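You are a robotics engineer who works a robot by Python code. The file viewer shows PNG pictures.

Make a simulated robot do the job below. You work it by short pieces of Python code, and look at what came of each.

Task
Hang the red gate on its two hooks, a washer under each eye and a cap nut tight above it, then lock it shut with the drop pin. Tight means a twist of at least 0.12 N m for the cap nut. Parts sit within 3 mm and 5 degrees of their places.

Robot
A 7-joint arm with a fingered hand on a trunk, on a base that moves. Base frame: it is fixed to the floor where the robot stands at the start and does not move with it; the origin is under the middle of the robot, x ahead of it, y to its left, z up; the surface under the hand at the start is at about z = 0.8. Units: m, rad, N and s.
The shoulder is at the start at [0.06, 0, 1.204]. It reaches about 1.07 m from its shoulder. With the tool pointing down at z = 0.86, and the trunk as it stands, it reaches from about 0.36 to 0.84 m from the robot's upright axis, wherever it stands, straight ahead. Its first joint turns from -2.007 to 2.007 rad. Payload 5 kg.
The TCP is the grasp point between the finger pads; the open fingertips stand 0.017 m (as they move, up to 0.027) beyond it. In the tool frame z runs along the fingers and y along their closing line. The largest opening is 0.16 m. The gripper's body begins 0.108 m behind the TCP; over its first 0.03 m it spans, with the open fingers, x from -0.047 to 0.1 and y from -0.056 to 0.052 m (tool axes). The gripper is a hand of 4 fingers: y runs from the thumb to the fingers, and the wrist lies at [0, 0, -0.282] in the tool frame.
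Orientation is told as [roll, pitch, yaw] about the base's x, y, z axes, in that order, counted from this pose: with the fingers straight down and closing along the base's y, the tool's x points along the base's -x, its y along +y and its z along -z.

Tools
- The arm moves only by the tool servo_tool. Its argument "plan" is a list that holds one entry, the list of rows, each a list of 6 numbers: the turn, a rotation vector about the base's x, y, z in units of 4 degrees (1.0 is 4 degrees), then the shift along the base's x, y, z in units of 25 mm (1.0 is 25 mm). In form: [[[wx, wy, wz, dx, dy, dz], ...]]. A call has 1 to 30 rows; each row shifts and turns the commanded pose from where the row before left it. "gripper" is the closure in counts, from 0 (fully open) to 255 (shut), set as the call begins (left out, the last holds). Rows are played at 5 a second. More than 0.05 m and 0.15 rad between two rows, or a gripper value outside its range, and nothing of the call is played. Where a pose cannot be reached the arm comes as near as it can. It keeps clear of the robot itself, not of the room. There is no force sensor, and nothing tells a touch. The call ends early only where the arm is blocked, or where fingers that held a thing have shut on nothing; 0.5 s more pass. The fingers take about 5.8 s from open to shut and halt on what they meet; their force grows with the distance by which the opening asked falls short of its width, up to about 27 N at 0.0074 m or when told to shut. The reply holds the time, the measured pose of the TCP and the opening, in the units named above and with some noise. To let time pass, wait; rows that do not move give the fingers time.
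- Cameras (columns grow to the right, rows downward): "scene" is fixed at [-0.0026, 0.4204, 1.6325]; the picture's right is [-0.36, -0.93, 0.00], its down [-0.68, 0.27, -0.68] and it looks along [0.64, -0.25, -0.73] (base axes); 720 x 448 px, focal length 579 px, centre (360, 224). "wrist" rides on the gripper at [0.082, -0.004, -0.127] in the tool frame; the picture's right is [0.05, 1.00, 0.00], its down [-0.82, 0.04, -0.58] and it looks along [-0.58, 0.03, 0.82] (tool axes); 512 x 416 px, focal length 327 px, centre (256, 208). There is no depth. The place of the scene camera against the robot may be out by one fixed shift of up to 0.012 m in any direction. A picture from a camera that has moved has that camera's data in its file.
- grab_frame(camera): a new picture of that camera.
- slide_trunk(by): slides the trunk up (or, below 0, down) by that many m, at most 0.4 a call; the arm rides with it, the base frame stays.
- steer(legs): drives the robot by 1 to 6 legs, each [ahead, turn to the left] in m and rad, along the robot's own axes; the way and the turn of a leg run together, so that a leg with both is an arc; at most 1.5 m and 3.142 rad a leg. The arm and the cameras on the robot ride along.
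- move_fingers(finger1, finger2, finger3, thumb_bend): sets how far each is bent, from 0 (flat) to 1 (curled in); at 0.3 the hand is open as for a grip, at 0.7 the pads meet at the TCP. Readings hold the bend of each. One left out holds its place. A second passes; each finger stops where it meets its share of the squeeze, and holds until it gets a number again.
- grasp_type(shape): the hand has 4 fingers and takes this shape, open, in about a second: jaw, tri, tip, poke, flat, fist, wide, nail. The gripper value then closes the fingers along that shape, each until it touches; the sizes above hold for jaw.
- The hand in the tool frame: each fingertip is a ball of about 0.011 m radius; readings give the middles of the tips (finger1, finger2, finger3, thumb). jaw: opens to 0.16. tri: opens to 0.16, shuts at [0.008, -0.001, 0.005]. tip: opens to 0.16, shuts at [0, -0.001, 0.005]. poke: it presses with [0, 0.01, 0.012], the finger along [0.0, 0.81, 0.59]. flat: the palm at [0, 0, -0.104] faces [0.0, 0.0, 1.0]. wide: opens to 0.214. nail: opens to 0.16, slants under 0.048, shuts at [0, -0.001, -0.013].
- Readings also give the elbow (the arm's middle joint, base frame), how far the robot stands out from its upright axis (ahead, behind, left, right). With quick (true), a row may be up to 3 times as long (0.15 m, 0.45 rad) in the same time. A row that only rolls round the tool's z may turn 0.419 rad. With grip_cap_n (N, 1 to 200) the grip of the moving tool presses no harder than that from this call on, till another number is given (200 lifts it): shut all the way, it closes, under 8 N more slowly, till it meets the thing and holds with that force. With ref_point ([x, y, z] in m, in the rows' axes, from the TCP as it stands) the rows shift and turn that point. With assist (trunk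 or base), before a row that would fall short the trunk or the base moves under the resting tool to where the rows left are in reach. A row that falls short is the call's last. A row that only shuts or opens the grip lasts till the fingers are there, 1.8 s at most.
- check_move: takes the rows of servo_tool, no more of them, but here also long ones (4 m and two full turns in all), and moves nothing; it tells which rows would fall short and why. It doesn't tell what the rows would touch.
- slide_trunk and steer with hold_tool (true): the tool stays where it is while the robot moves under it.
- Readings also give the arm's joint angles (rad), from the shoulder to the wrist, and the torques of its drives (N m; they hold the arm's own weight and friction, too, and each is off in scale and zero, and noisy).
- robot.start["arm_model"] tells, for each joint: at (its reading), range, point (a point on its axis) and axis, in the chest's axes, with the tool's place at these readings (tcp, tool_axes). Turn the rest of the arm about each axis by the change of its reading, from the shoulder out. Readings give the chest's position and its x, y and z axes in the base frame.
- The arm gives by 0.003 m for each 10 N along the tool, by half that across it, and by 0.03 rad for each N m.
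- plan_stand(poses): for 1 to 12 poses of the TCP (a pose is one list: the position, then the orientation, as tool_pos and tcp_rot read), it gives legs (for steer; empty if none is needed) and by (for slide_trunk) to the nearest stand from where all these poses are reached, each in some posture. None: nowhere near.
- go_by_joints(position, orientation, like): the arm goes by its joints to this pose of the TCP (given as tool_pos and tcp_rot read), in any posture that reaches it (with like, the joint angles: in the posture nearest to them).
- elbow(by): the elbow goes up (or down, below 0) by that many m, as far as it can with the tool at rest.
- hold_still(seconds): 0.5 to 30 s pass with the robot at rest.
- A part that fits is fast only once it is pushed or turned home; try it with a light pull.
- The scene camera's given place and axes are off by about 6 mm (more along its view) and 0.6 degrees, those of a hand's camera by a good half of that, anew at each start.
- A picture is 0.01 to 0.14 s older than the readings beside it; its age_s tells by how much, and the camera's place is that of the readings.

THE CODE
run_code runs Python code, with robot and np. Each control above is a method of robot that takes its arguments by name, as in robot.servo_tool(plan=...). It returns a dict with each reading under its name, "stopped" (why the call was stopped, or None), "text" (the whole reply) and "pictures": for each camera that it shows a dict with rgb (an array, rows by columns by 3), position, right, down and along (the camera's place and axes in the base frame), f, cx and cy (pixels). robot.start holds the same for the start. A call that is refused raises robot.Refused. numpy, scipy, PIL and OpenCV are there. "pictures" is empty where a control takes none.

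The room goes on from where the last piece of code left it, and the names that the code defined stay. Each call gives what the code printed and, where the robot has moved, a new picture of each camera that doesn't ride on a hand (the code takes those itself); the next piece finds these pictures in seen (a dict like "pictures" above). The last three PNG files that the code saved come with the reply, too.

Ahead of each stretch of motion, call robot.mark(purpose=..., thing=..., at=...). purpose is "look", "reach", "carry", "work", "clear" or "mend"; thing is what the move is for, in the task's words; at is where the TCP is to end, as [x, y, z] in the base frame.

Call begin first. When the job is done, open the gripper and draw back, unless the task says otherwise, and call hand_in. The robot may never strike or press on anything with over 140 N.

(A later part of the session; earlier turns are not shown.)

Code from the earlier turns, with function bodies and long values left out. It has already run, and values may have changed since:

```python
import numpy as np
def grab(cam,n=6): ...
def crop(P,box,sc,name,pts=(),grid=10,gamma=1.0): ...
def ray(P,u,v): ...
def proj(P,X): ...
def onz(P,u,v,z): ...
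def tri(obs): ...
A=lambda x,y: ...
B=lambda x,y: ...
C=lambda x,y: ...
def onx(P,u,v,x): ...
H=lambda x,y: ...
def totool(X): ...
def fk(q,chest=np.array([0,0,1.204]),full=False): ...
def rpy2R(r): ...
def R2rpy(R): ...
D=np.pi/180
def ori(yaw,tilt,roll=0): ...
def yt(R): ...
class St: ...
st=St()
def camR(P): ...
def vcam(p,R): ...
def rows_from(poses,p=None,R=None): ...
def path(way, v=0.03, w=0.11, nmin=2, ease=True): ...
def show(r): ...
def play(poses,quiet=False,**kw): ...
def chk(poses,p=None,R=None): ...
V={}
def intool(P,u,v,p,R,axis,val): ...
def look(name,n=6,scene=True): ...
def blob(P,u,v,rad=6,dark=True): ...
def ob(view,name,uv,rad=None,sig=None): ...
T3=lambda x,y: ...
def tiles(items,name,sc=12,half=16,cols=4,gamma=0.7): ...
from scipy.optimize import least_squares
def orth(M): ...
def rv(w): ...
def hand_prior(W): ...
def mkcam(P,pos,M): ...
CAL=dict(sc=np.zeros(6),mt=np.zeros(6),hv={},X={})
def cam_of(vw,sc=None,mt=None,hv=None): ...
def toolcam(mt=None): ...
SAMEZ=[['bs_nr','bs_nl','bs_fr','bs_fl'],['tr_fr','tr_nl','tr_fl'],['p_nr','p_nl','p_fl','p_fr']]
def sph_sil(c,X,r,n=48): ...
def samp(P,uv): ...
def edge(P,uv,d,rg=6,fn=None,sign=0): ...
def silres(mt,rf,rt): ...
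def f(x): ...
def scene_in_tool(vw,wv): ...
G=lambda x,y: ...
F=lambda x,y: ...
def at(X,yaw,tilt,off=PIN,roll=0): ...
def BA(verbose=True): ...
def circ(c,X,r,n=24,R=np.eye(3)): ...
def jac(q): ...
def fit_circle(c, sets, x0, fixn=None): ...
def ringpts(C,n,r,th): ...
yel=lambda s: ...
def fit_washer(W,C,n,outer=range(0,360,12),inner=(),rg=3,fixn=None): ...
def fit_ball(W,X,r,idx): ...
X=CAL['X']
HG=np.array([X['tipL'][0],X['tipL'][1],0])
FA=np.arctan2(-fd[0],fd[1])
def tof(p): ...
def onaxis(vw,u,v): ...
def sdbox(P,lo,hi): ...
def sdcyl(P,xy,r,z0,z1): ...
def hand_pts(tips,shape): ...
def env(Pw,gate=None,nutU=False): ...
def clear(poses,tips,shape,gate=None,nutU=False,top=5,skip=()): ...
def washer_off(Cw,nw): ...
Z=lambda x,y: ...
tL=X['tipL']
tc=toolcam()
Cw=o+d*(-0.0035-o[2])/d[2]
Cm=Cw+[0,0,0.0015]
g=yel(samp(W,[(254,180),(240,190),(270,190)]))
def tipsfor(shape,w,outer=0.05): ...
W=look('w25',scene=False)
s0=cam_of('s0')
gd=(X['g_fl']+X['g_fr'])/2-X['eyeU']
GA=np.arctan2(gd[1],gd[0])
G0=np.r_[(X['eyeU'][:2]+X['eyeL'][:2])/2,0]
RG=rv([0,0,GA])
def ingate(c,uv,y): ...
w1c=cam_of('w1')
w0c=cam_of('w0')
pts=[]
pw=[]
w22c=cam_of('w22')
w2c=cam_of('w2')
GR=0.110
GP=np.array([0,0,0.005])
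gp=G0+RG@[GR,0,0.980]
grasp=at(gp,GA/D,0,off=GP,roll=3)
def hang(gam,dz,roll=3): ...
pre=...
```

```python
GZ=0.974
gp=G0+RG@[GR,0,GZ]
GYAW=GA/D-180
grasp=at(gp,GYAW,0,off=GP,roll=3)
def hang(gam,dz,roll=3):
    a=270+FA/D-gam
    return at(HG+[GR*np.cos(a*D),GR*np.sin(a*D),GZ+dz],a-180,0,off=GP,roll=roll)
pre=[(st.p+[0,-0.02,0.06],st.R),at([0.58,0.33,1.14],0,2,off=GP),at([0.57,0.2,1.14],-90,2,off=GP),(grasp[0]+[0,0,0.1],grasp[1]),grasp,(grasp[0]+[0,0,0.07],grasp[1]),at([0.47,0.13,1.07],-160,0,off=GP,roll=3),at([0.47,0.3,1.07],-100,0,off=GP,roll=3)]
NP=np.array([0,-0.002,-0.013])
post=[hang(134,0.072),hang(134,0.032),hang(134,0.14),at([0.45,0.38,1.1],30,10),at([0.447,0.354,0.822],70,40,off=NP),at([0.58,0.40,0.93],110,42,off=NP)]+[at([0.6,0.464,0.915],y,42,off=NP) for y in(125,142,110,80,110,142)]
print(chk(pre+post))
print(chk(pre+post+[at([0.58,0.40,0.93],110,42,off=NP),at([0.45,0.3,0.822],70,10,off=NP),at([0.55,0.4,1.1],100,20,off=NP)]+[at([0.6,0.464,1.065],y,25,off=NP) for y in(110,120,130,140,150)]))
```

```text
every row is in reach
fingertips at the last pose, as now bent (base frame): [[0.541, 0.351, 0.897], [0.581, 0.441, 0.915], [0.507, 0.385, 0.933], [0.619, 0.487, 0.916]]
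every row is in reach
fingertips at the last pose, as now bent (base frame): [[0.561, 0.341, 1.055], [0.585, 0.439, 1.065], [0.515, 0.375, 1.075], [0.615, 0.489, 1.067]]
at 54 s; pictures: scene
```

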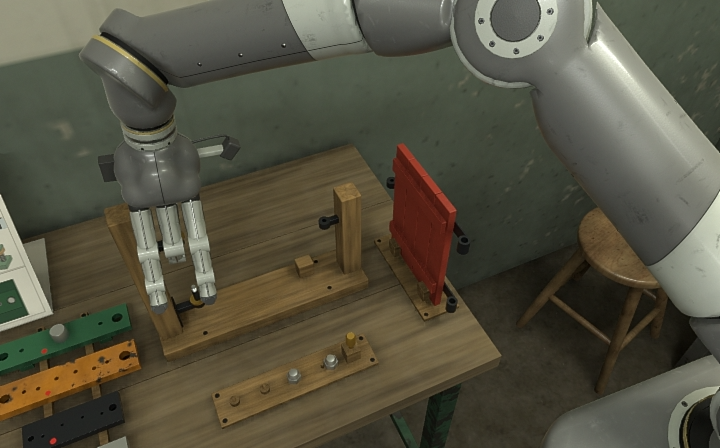

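```python
robot.mark(purpose='clear',thing='washer',at=[0.592,0.41,1.125])
ps=path([(st.p+[0,-0.012,0.04],st.R),at([0.592,0.41,1.12],60,3,off=GP)],v=0.025,w=0.13)
print(clear(ps,W['tips'],'nail'))
r=play(ps,grip_cap_n=200)
robot.mark(purpose='reach',thing='red gate',at=[float(x) for x in grasp[0]])
r=robot.grasp_type(shape='jaw')
ps=path([at([0.58,0.29,1.135],-20,1,off=GP),at([0.57,0.17,1.125],-100,0,off=GP),(grasp[0]+[0,0,0.105],grasp[1])],v=0.03,w=0.145)
print(len(ps),clear(ps,r['fingertips'],'jaw'),max(np.linalg.norm(x[:3]) for x in rows_from(ps))*4*D)
r=play(ps,gripper=175)
print(r['text'])
W=look('w26');c=cam_of('w26')
crop(W,(100,0,420,320),4,'a.png',gamma=0.7,pts=[proj(c,X[k]) for k in X])
```

```text
pinU:9.5(f4.2@0) hookU:24.8(f4.2@0) post:27.1(f2.2@0) pinL:134.3(f2.2@0) hookL:155.7(f2.2@0)
t 55.6 stopped None pos [0.5935, 0.4109, 1.1256] err mm [1.6 1.1 0.6] ytr [60.05  3.15 -0.17] w 0.0355
30 post:37.7(f3.2@2) pinU:63.7(f3.2@4) postR:63.9(f4.2@29) hookU:85.5(f3.2@2) keeper:114.6(f4.2@29) 0.14520227789659412
t 63.0 stopped None pos [0.5661, 0.0878, 1.0835] err mm [ 0.8  0.4 -0.5] ytr [-176.13   -0.11    2.98] w 0.0494
t: 63.0
tool_pos: [0.5661, 0.0878, 1.0835]
tcp_rot: [0.052, 0.002, -3.074]
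grip_width: 0.0494
shape: jaw
bend: [0.58, 0.58, 0.58, 0.58]
fingertips: [[0.0298, 0.0347, 0.0061], [-0.0004, 0.0349, 0.0061], [-0.0299, 0.0357, 0.0069], [0.0003, -0.0371, 0.0038]]
joint angles: [-0.321, 0.346, -0.143, 1.829, -0.314, 1.14, 1.382]
joint torques: [-0.75, -21.04, -0.92, -10.6, -0.1, -0.06, 0.14]
elbow: [0.2227, 0.0472, 1.5566]
joints allow a turn about the tool's z of: [1.745, -4.712]
trunk travel left (down, up): [-0.813, 0.177]
robot x, y, heading: [0.0012, -0.0016, 0.005]
stands out: [0.671, 0.302, 0.345, 0.345]
chest position: [-0.0004, 0.0008, 1.2041]
chest axes: [[1.0, 0.0, 0.0], [0.0, 1.0, -0.0001], [0.0, 0.0001, 1.0]]
w26 cam in tool [ 0.0796 -0.004  -0.1272] drot deg [-0.0925  0.0663  0.0069]
at 63 s; pictures: scene, a.png
```

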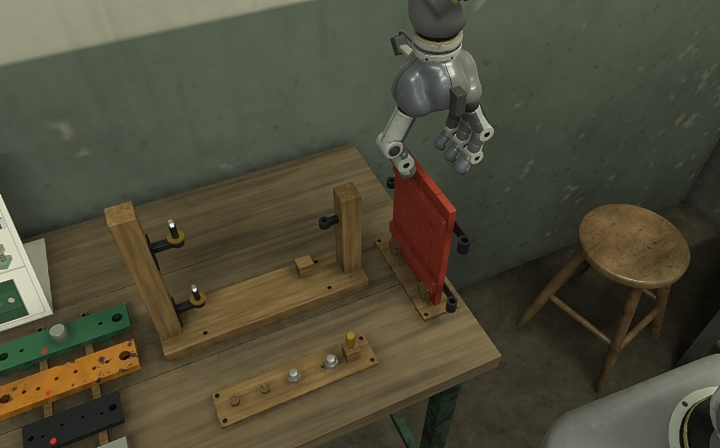

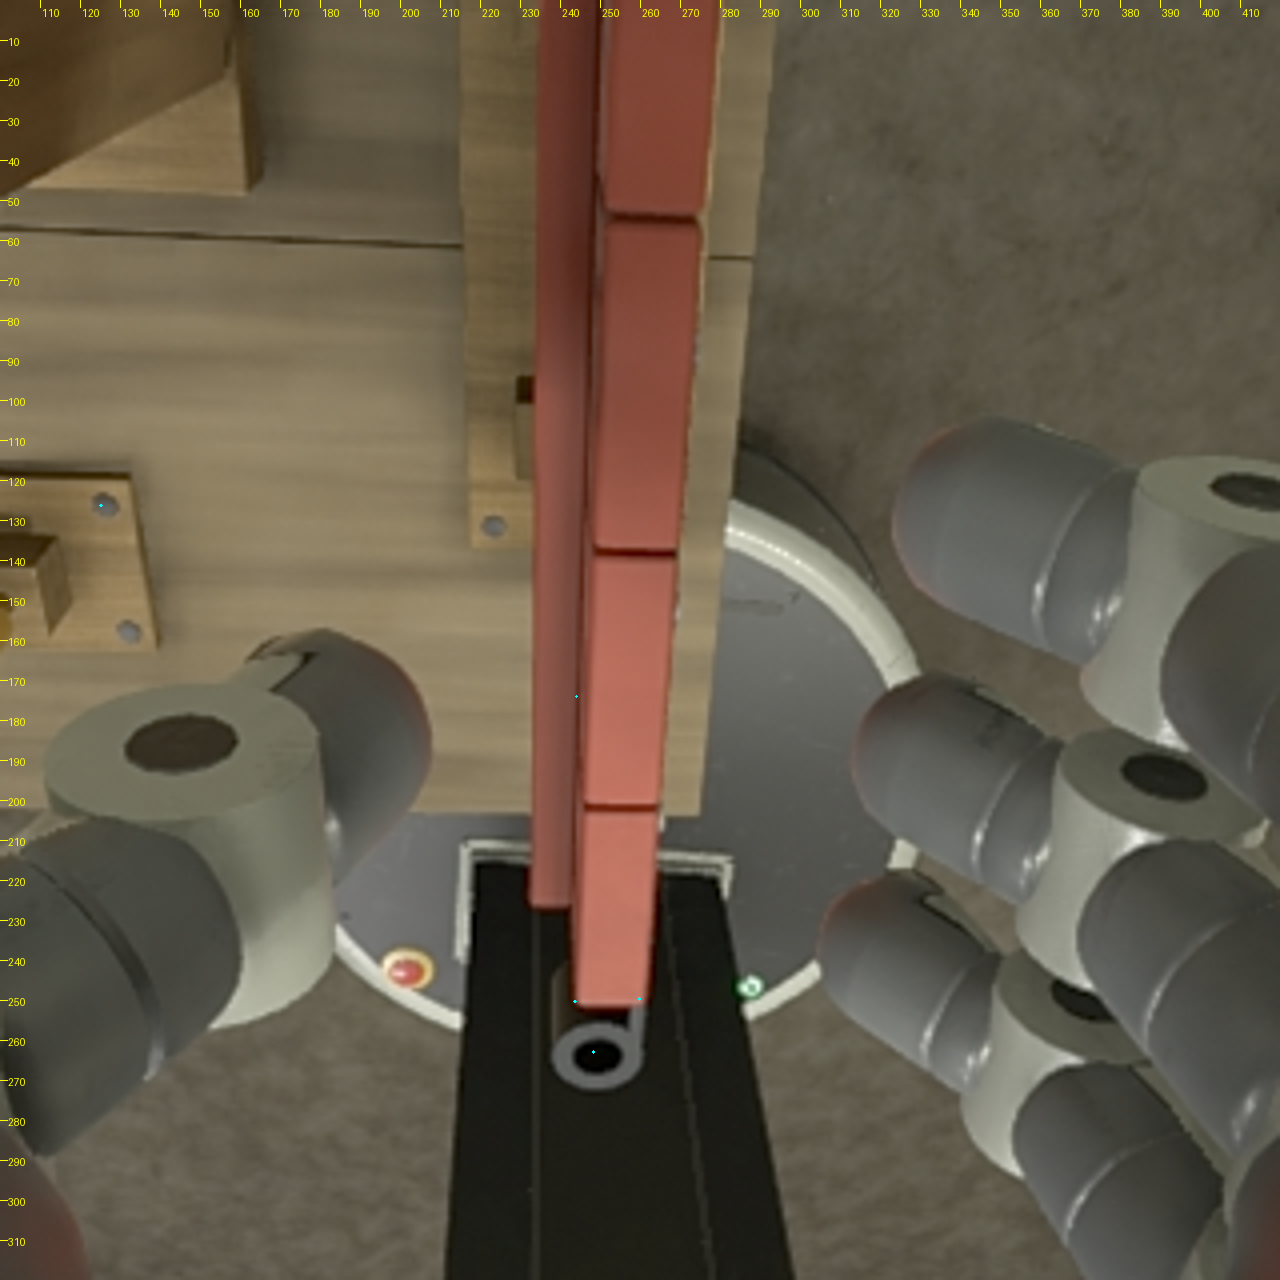

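```python
Z=lambda x,y:(100+x/4,y/4)
ob('w26','tr_fr',Z(104,504),sig=0.25);ob('w26','tr_nr',Z(129,632),sig=0.25);ob('w26','gs_nl',Z(494,525),sig=0.25);ob('w26','eyeU',Z(597,1056),sig=0.25);ob('w26','g_nl',Z(575,1007));ob('w26','g_nr',Z(645,1006))
SAMEZ[1].append('tr_nr');SAMEZ.append(['g_nl','g_nr','g_fl','g_fr'])
BA(['eyeU','eyeL','g_nl','g_nr','g_fl','g_fr','tipL','tipU','keep','pin']);tc=toolcam();HG[:2]=X['tipL'][:2]
c=cam_of('w26');zt=X['g_nl'][2]
mids=np.array([onz(c,*Z(*p),zt) for p in[(652,217),(635,551),(621,806),(610,1006)]]);print(mids)
G0=np.r_[X['eyeU'][:2],0];gd=mids[0]-G0;GA=np.arctan2(gd[1],gd[0]);RG=rv([0,0,GA]);print(GA/D,(mids-G0)@RG)
gp=G0+RG@[GR,0,GZ];GYAW=GA/D-180;grasp=at(gp,GYAW,0,off=GP,roll=3)
r=play(path([grasp],v=0.018))
r=play([grasp]*2,gripper=255)
print(r['text'])
W=look('w27');c=cam_of('w27')
crop(W,(100,60,420,416),3,'a.png',gamma=0.7,pts=[proj(c,X[k]) for k in X])
crop(V['w27s'],(370,130,490,330),6,'b.png',gamma=0.7,pts=[proj(cam_of('s0'),X[k]) for k in X])
```

```text
cost 36.8 n 168 scene [ 2.79 -8.    8.69  0.14  0.25  0.39] mount [-1.17 -2.18  2.2  -0.01  0.14  0.12]
w2 [-0.61  0.37  0.13  0.11  0.02  0.05] hand-cmd mm [-0.4  0.1 -0.9]
w22 [-0.22  0.12  0.26 -0.    0.01 -0.01] hand-cmd mm [ 0.4 -0.4  0.1]
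w26 [-0.17  0.42 -0.19  0.04  0.03 -0.02] hand-cmd mm [-0.4  0.7 -0.9]
w3 [ 1.14 -0.39  0.1   0.02  0.02  0.02] hand-cmd mm [ 0.6 -0.1 -0.1]
w4 [-0.4  -0.21 -0.11  0.02  0.   -0.02] hand-cmd mm [-0.6 -1.5  3.4]
w7 [ 0.52 -0.43 -0.32 -0.12 -0.04 -0.03] hand-cmd mm [ 0.1 -0.2  1. ]
eyeL [0.4553 0.0797 0.8679] [0.8 0.7 1.7] s0:0.3 w0:0.2
eyeU [0.4557 0.0798 1.0172] [0.6 0.5 0.7] s0:0.1 w0:0.1 w26:0.0
g_fl [0.657  0.0991 1.042 ] [0.9 0.7 0.7] s0:0.4 w0:0.2
g_fr [0.6577 0.087  1.042 ] [1.  0.7 0.7] s0:0.2 w0:0.1
g_nl [0.4916 0.0878 1.042 ] [0.6 0.5 0.7] s0:0.5 w0:0.3 w1:0.4 w26:0.5
g_nr [0.4927 0.0765 1.042 ] [0.6 0.5 0.7] s0:0.5 w0:0.5 w1:0.7 w26:0.5
keep [0.6149 0.2406 0.9602] [1.  0.6 1.3] s0:0.1 w0:0.3 w1:0.3
pin [0.453  0.2557 0.8667] [0.6 0.6 1.3] s0:0.2 w0:0.3 w1:0.1
tipL [0.5998 0.4639 0.909 ] [0.5 0.6 0.5] s0:0.1 w1:0.6 w2:0.2 w3:0.1 w15:0.1 w19:0.0 w22:0.4
tipU [0.5998 0.4638 1.0592] [0.5 0.6 0.5] s0:0.2 w1:0.3 w2:0.1 w22:0.2
[[0.6164 0.0909 1.042 ]
 [0.575  0.0879 1.042 ]
 [0.5335 0.085  1.042 ]
 [0.4922 0.0822 1.042 ]]
3.9464163152121188 [[ 0.1611 -0.      1.042 ]
 [ 0.1196 -0.0001  1.042 ]
 [ 0.078  -0.0001  1.042 ]
 [ 0.0366 -0.0001  1.042 ]]
t 65.0 stopped None pos [0.5664, 0.0886, 0.9787] err mm [ 1.   1.  -0.3] ytr [-176.07   -0.      2.98] w 0.0494
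t 67.6 stopped None pos [0.5663, 0.0887, 0.9783] err mm [ 0.9  1.1 -0.7] ytr [-176.24   -0.06    3.15] w 0.0089
t: 67.6
tool_pos: [0.5663, 0.0887, 0.9783]
tcp_rot: [0.055, 0.001, -3.076]
grip_width: 0.0089
shape: jaw
bend: [0.69, 0.69, 0.69, 0.67]
fingertips: [[0.0298, 0.0131, 0.006], [-0.0008, 0.0134, 0.0063], [-0.0301, 0.0125, 0.006], [0.0003, -0.016, 0.0032]]
joint angles: [-0.311, 0.504, -0.134, 1.902, -0.211, 0.866, 1.457]
joint torques: [-1.86, -24.12, -1.64, -9.58, 0.13, -0.01, 0.15]
elbow: [0.2749, 0.0627, 1.5232]
joints allow a turn about the tool's z of: [3.142, -5.061]
trunk travel left (down, up): [-0.813, 0.177]
robot x, y, heading: [0.0012, -0.0016, 0.005]
stands out: [0.672, 0.302, 0.345, 0.345]
chest position: [-0.0002, 0.0008, 1.2041]
chest axes: [[1.0, 0.0, -0.0002], [0.0, 1.0, -0.0001], [0.0002, 0.0001, 1.0]]
w27 cam in tool [ 0.0808 -0.0018 -0.1286] drot deg [ 0.0591  0.1618 -0.1763]
at 68 s; pictures: scene, a.png, b.png
```

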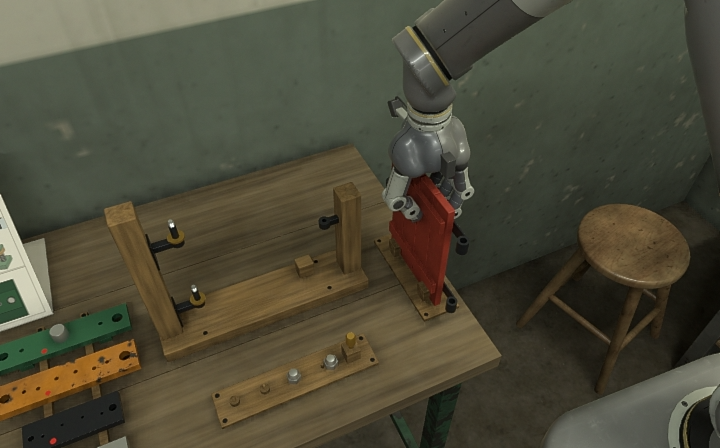

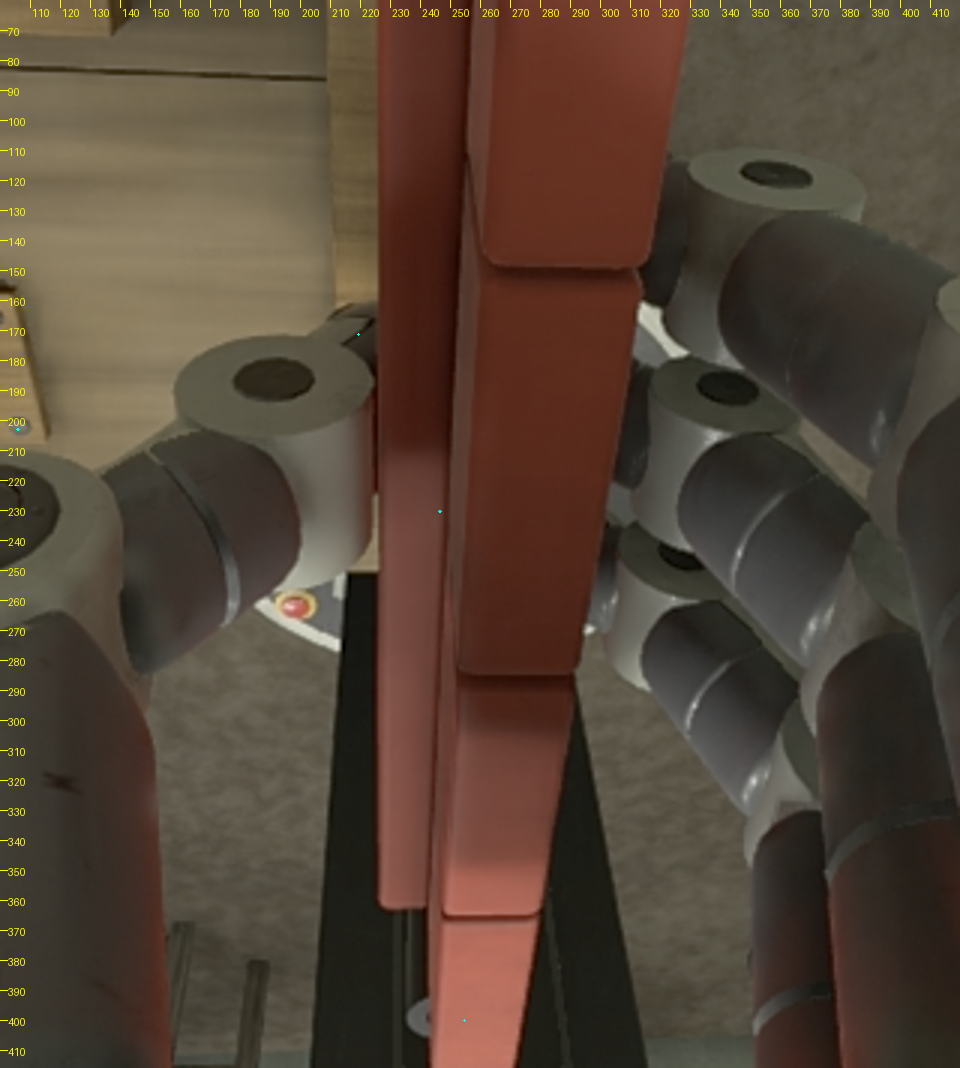

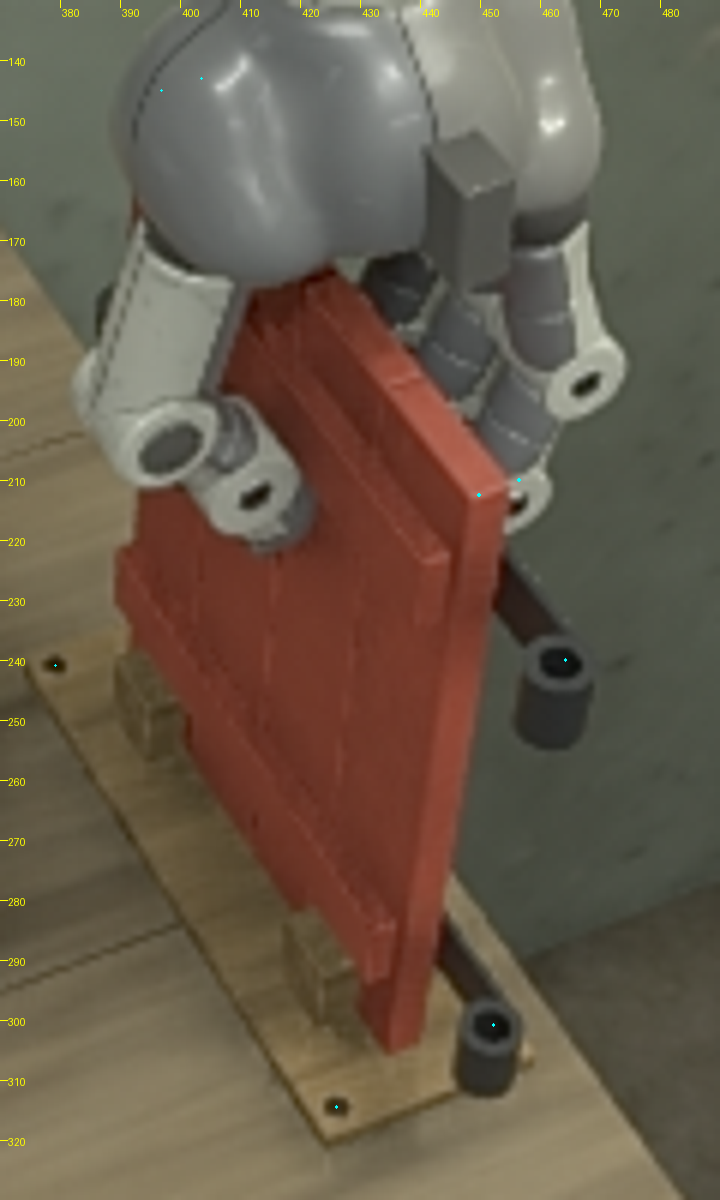

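```python
robot.mark(purpose='carry',thing='red gate',at=[float(x) for x in hang(134,0.032)[0]])
r=play(path([(st.p+[0,0,0.06],st.R)],v=0.012))
print(r['fingertips'],r['joint torques'])
W=look('w28',n=8);c=cam_of('w28');s0=cam_of('s0')
crop(W,(100,60,420,416),3,'a.png',gamma=0.7)
def eye_pts(c,E,up=np.array([0,0,1.])):
    return list(circ(c,E,0.009,20))+list(circ(c,E,0.0053,10))+list(circ(c,E-up*0.022,0.009,20))
pts=eye_pts(s0,X['eyeU']+[0,0,0.06])+eye_pts(s0,X['eyeU']+[0,0,0.06-0.15])
crop(V['w28s'],(370,110,490,310),7,'b.png',gamma=0.7,pts=pts)
```

```text
t 69.3 stopped None pos [0.5665, 0.0878, 1.0397] err mm [1.1 0.2 0.7] ytr [-176.13   -0.06    2.98] w 0.0086
[[0.0298, 0.0131, 0.006], [-0.0008, 0.0134, 0.0063], [-0.0301, 0.0125, 0.006], [0.0005, -0.0176, 0.003]] [-1.74, -23.85, -1.57, -12.02, -0.06, 0.07, 0.14]
w28 cam in tool [ 0.0805 -0.0029 -0.1277] drot deg [ 0.0258  0.0658 -0.1863]
at 69 s; pictures: scene, a.png, b.png
```

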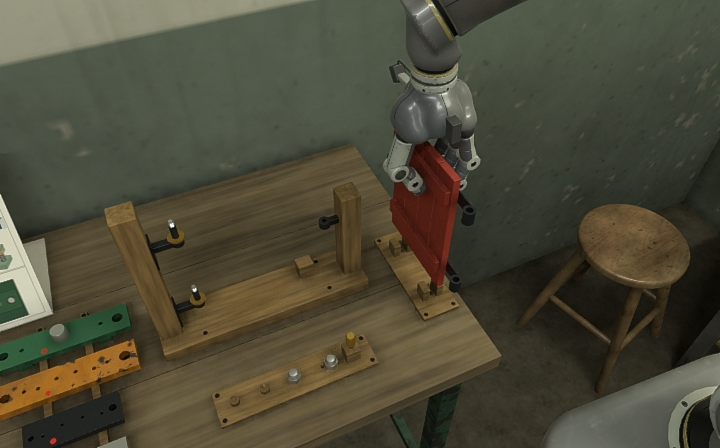

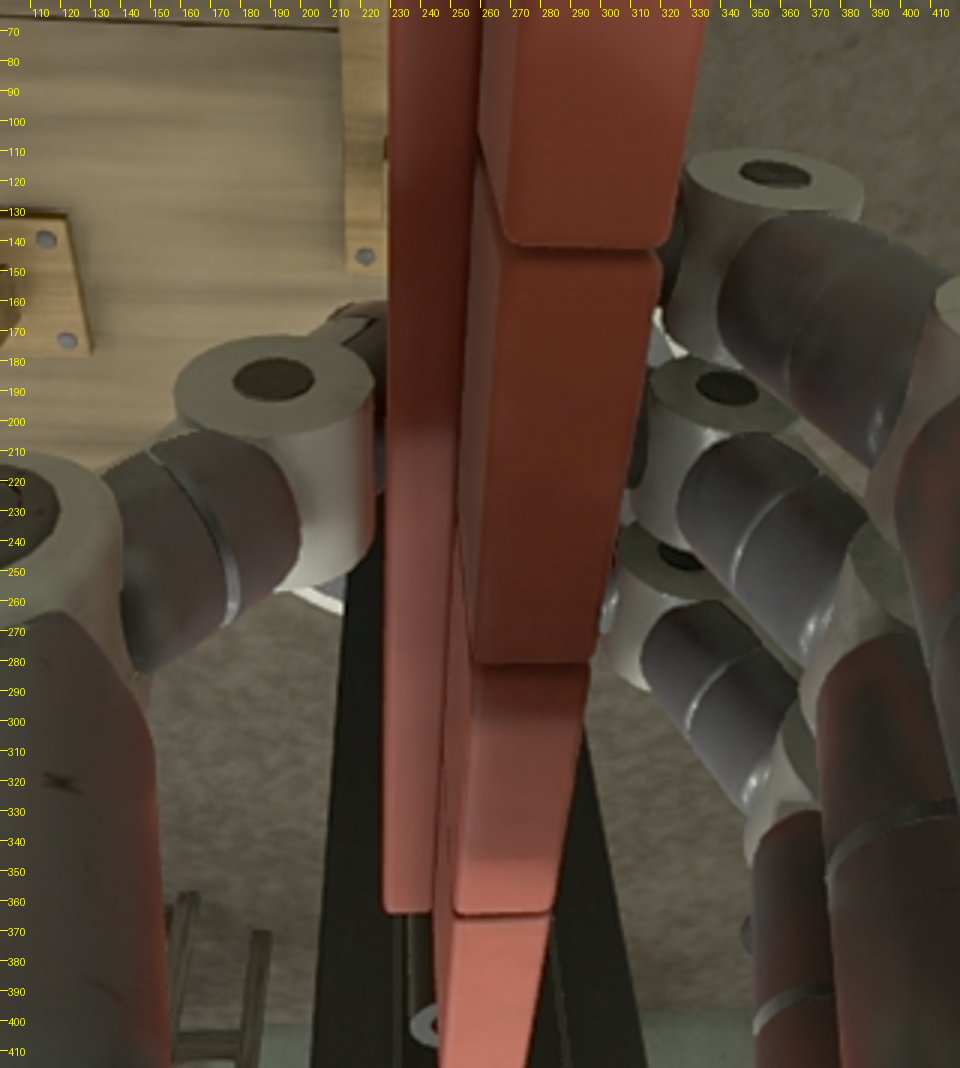

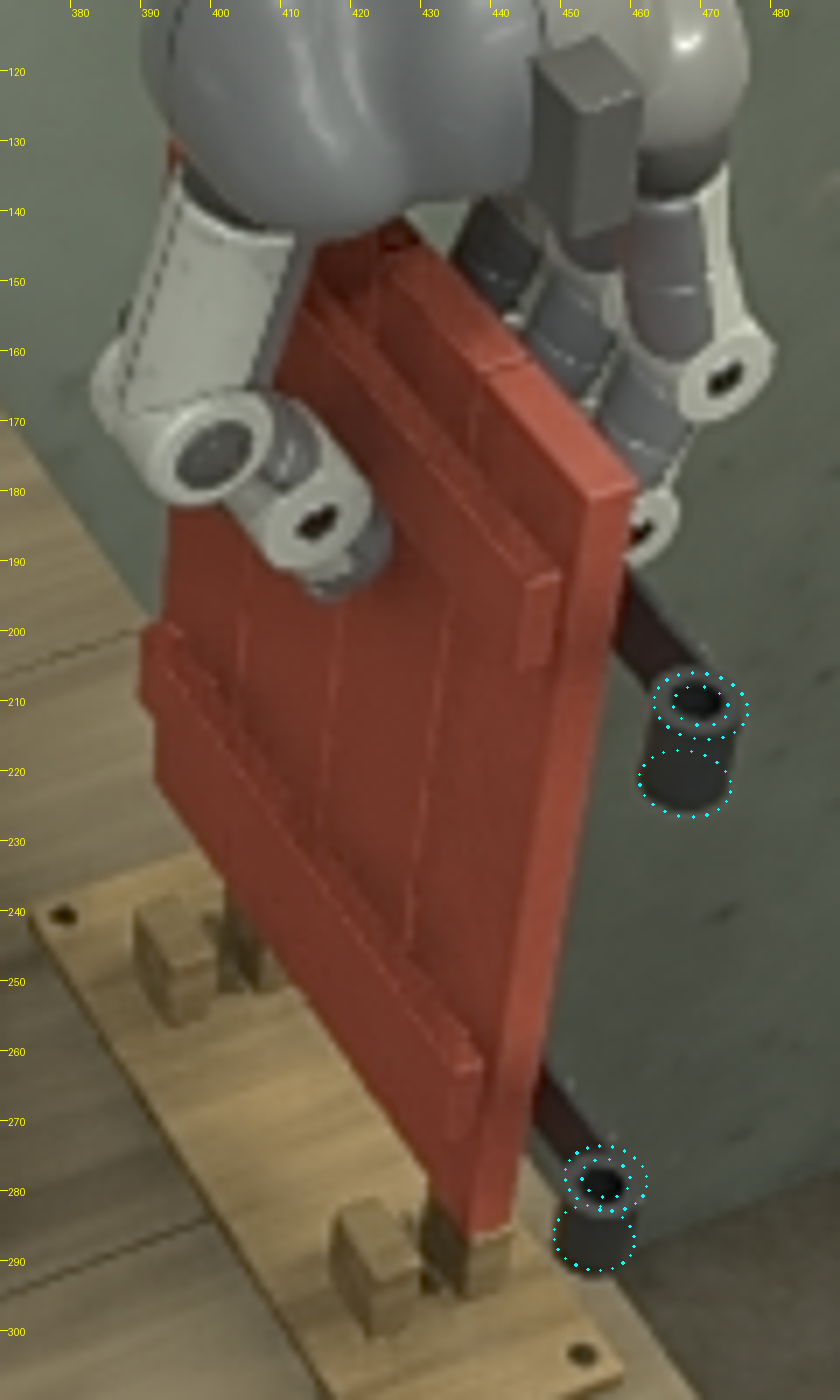

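```python
def gate_pts():
    P=[]
    def box(lo,hi,n): P.extend(np.stack(np.meshgrid(*[np.linspace(l,h,k) for l,h,k in zip(lo,hi,n)]),-1).reshape(-1,3))
    box([.0366,-.006,.807],[.203,.006,1.042],(20,2,24));box([.04,.006,.842],[.2,.013,1.016],(16,2,12));box([0,-.011,.846],[.15,-.006,.866],(25,2,2));box([0,-.011,.996],[.15,-.006,1.016],(25,2,2));box([.2,-.009,.93],[.233,.009,.945],(4,3,2))
    for z in(.845,.867,.995,1.017):
        for a in np.arange(12)*30*D: P.append([.009*np.cos(a),.009*np.sin(a),z])
    return (G0+np.array(P)@RG.T-grasp[0])@grasp[1]
GT=gate_pts()
def gclear(poses,top=6):
    best={}
    for j,(p,R) in enumerate(poses):
        for k,d in env(p+GT@R.T).items():
            if k not in best or d.min()<best[k][0]: best[k]=(d.min(),j)
    return ' '.join('%s:%.1f@%d'%(k,v[0]*1e3,v[1]) for k,v in sorted(best.items(),key=lambda kv:kv[1][0])[:top])
EU=(X['eyeU']-grasp[0])@grasp[1];EL=(X['eyeU']-[0,0,.15]-grasp[0])@grasp[1]
def hand_est(vw):
    p,R=cam_of(vw)['H'];pc,Rc=V[vw]['cmd'];return (0.5*p+0.5*(pc+np.array([0.0003,0.0002,0])),R) if vw not in CAL['hv'] else (p,R)
def eye_meas(vw,E):
    p,R=hand_est(vw);uv=proj(s0,p+R@E);g=V[vw+'s']['rgb'].mean(2)
    from scipy.ndimage import gaussian_filter
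    x0,y0=int(uv[0])-4,int(uv[1])-4;a=gaussian_filter(g,1.2)[y0:y0+9,x0:x0+9];j,i=np.unravel_index(a.argmin(),a.shape);u,v=x0+i+.5,y0+j+.5
    for it in range(4):
        yy,xx=np.mgrid[int(v)-6:int(v)+7,int(u)-6:int(u)+7];a=g[yy,xx];rr=np.hypot((xx+.5-u)/1.25,yy+.5-v)
        bg=np.median(a[(rr>3.3)&(rr<4.1)]);fg=a[rr<1.5].mean();w=np.clip(((bg-a)/(bg-fg)-.25)/.6,0,1)*(rr<3.7)
        u,v=(w*(xx+.5)).sum()/w.sum(),(w*(yy+.5)).sum()/w.sum()
    return np.array([u,v]),np.array([u,v])-uv
EM={}
EM['w28']=[eye_meas('w28',E) for E in(EU,EL)];print(EM['w28'])
ps=path([at([0.50,0.10,1.058],-168,0,off=GP,roll=3),at([0.455,0.17,1.066],-145,0,off=GP,roll=3),at([0.452,0.36,1.066],-92,0,off=GP,roll=3)],v=0.02,w=0.08)
print(len(ps),gclear(ps));print(chk(ps))
r=play(ps)
W=look('w29',n=8)
EM['w29']=[eye_meas('w29',E) for E in(EU,EL)];print(EM['w29'])
p,R=hand_est('w29')
crop(W,(100,60,420,416),3,'a.png',gamma=0.7)
crop(V['w29s'],(140,190,400,390),6,'b.png',gamma=0.7,pts=eye_pts(s0,p+R@EU)+eye_pts(s0,p+R@EL))
```

```text
[(array([469.6857, 210.0524]), array([-0.423 , -0.4718])), (array([456.0006, 279.4141]), array([-0.4622,  1.4909]))]
22 postR:19.3@5 droppin:32.0@13 keeper:67.0@7 table:69.7@0 base:75.9@5 tray:92.2@13
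every row is in reach
fingertips at the last pose, as now bent (base frame): [[0.467, 0.39, 1.066], [0.465, 0.36, 1.066], [0.464, 0.33, 1.066], [0.435, 0.361, 1.067]]
t 74.2 stopped None pos [0.4522, 0.3614, 1.0717] err mm [0.5 1.4 0.7] ytr [-92.02  -0.29   2.86] w 0.0086
w29 cam in tool [ 0.0809 -0.0039 -0.1282] drot deg [ 0.052  -0.0249 -0.0749]
[(array([353.484 , 231.7497]), array([-0.0835, -0.4641])), (array([355.5558, 302.7311]), array([ 1.4386, -0.0971]))]
at 74 s; pictures: scene, a.png, b.png
```

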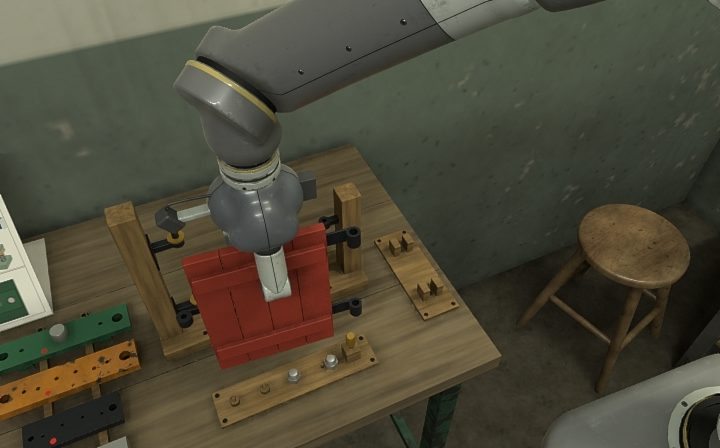

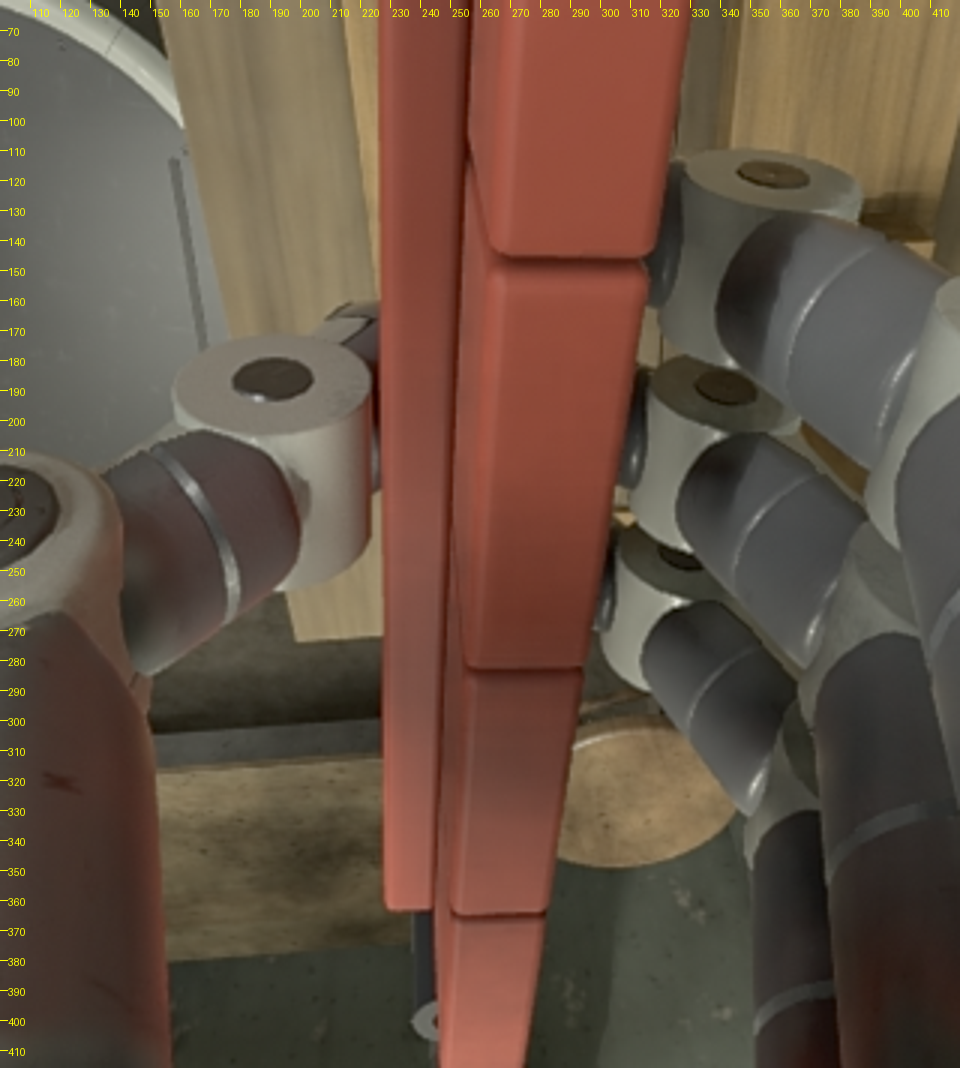

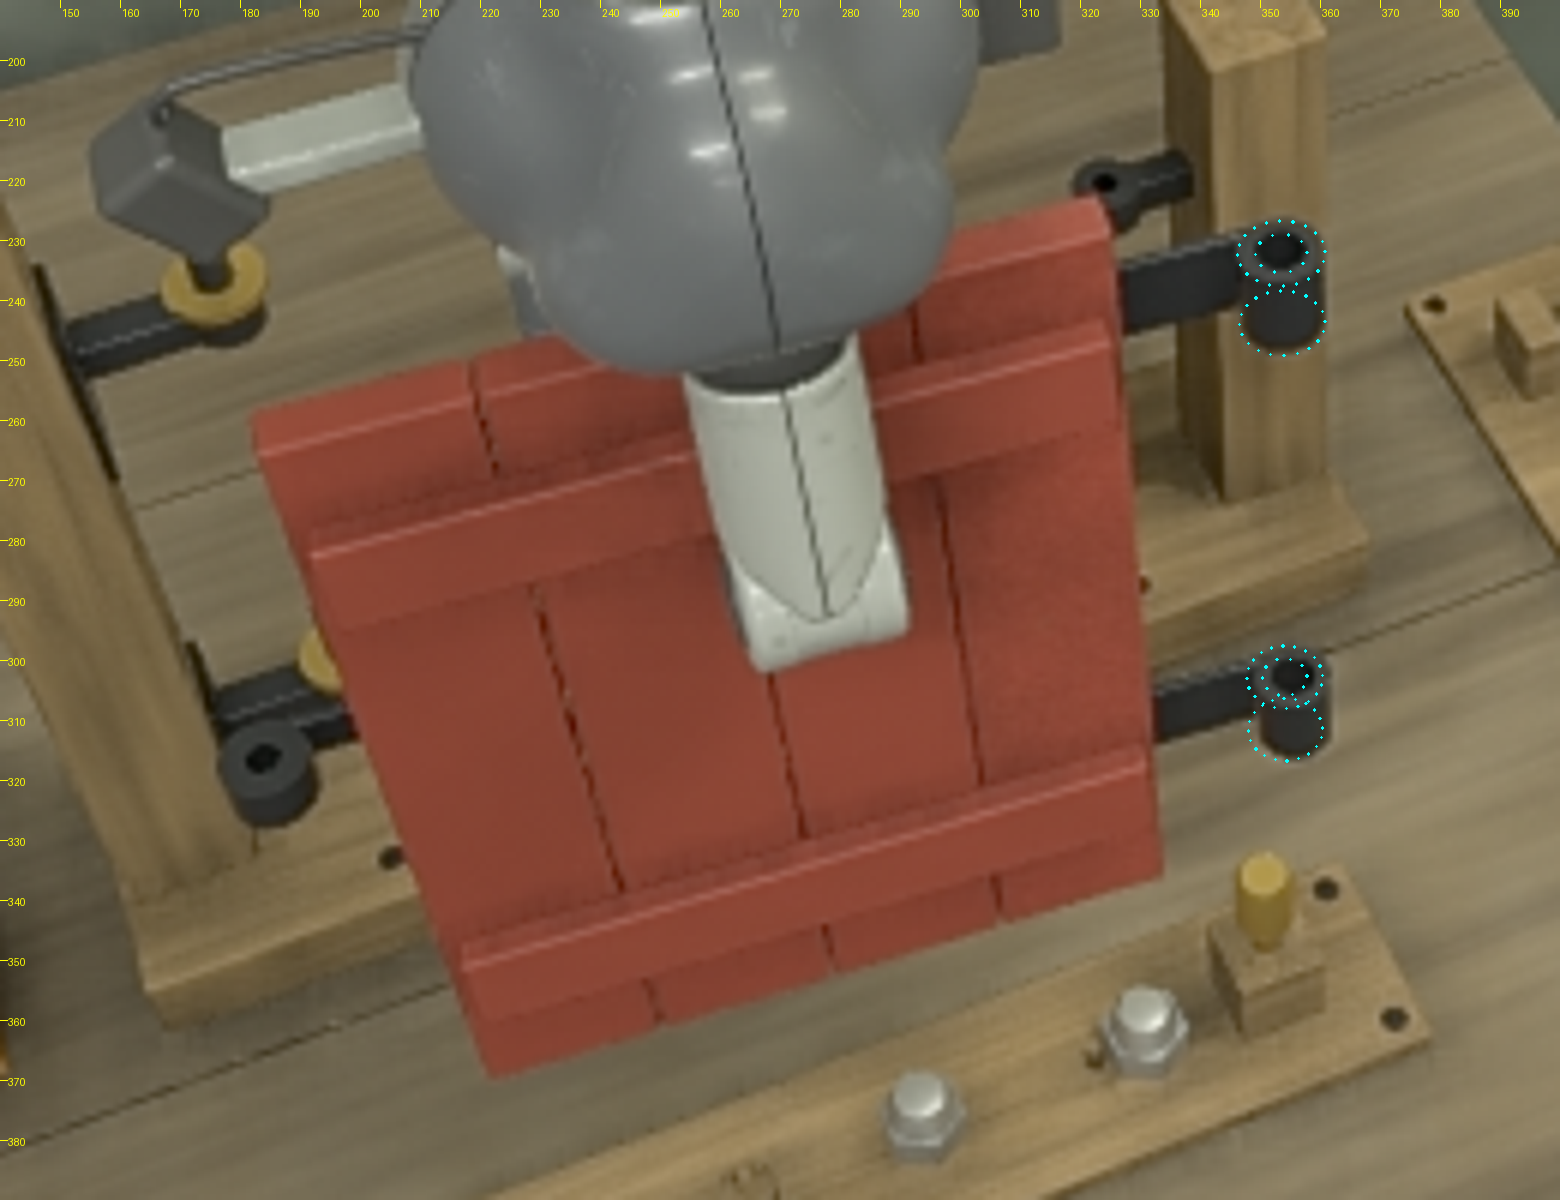

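```python
def fit_gate(views):
    def pts(x): return [GP+x[:3]+rv(x[3:])@(E-GP) for E in(EU,EL)]
    def f(x):
        out=[x/np.r_[.0012,.0008,.0005,2*D,2*D,.5*D]]
        for vw,s in views:
            p,R=hand_est(vw)
            for E,m in zip(pts(x),EM[vw]): out.append((proj(s0,p+R@E)-m[0])/s)
        return np.concatenate(out)
    s=least_squares(f,np.zeros(6),x_scale=1e-3);print('gate in hand',s.x*np.r_[[1e3]*3,[1/D]*3],'res',np.round(s.fun[6:],1));return pts(s.x)
eU,eL=fit_gate([('w28',.5),('w29',.3)])
def hang2(gam,zU,dxy=(0,0)):
    R=hang(gam,0)[1];a=R@(eU-eL);a/=np.linalg.norm(a);R=rv(np.cross(a,[0,0,1]))@R
    return (HG+[dxy[0],dxy[1],zU]-R@eU,R)
zpre=X['tipU'][2]+0.022+0.008
ps=path([hang2(150,zpre+0.008,(-0.07,-0.055)),hang2(135,zpre+0.002,(-0.018,-0.008)),hang2(134,zpre)],v=0.016,w=0.07)
print(len(ps),gclear(ps),'|',clear(ps,W['tips'],'jaw',top=2));print(chk(ps))
r=play(ps)
W=look('w30',n=10)
EM['w30']=[eye_meas('w30',E) for E in(eU,eL)];print(EM['w30'])
p,R=hand_est('w30')
crop(W,(100,60,420,416),3,'a.png',gamma=0.7)
crop(V['w30s'],(90,170,240,330),9,'b.png',gamma=0.7,pts=eye_pts(s0,HG+[0,0,zpre])+eye_pts(s0,HG+[0,0,zpre-.15]))
```

```text
gate in hand [-0.4043 -0.2974  0.1853  0.4631 -0.7522  0.1984] res [ 0.5 -0.3  0.5 -1.6  0.2  0.2  0.3  0.5]
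16 post:1.6@15 pinL:6.8@15 pinU:7.4@14 hookL:8.8@15 hookU:8.9@15 droppin:44.5@0 | post:3.8(f3.kn@15) hookU:32.1(f3.2@15)
every row is in reach
fingertips at the last pose, as now bent (base frame): [[0.502, 0.564, 1.047], [0.525, 0.546, 1.046], [0.548, 0.526, 1.046], [0.506, 0.523, 1.047]]
t 78.3 stopped None pos [0.5165, 0.5359, 1.053] err mm [0.6 0.4 1.8] ytr [-40.28  -0.8    3.61] w 0.0087
w30 cam in tool [ 0.0817 -0.0042 -0.1281] drot deg [-0.1717  0.1412 -0.0643]
[(array([164.4623, 204.8554]), array([ 0.1591, -0.496 ])), (array([187.3923, 274.1973]), array([-0.9444, -0.1479]))]
at 78 s; pictures: scene, a.png, b.png
```

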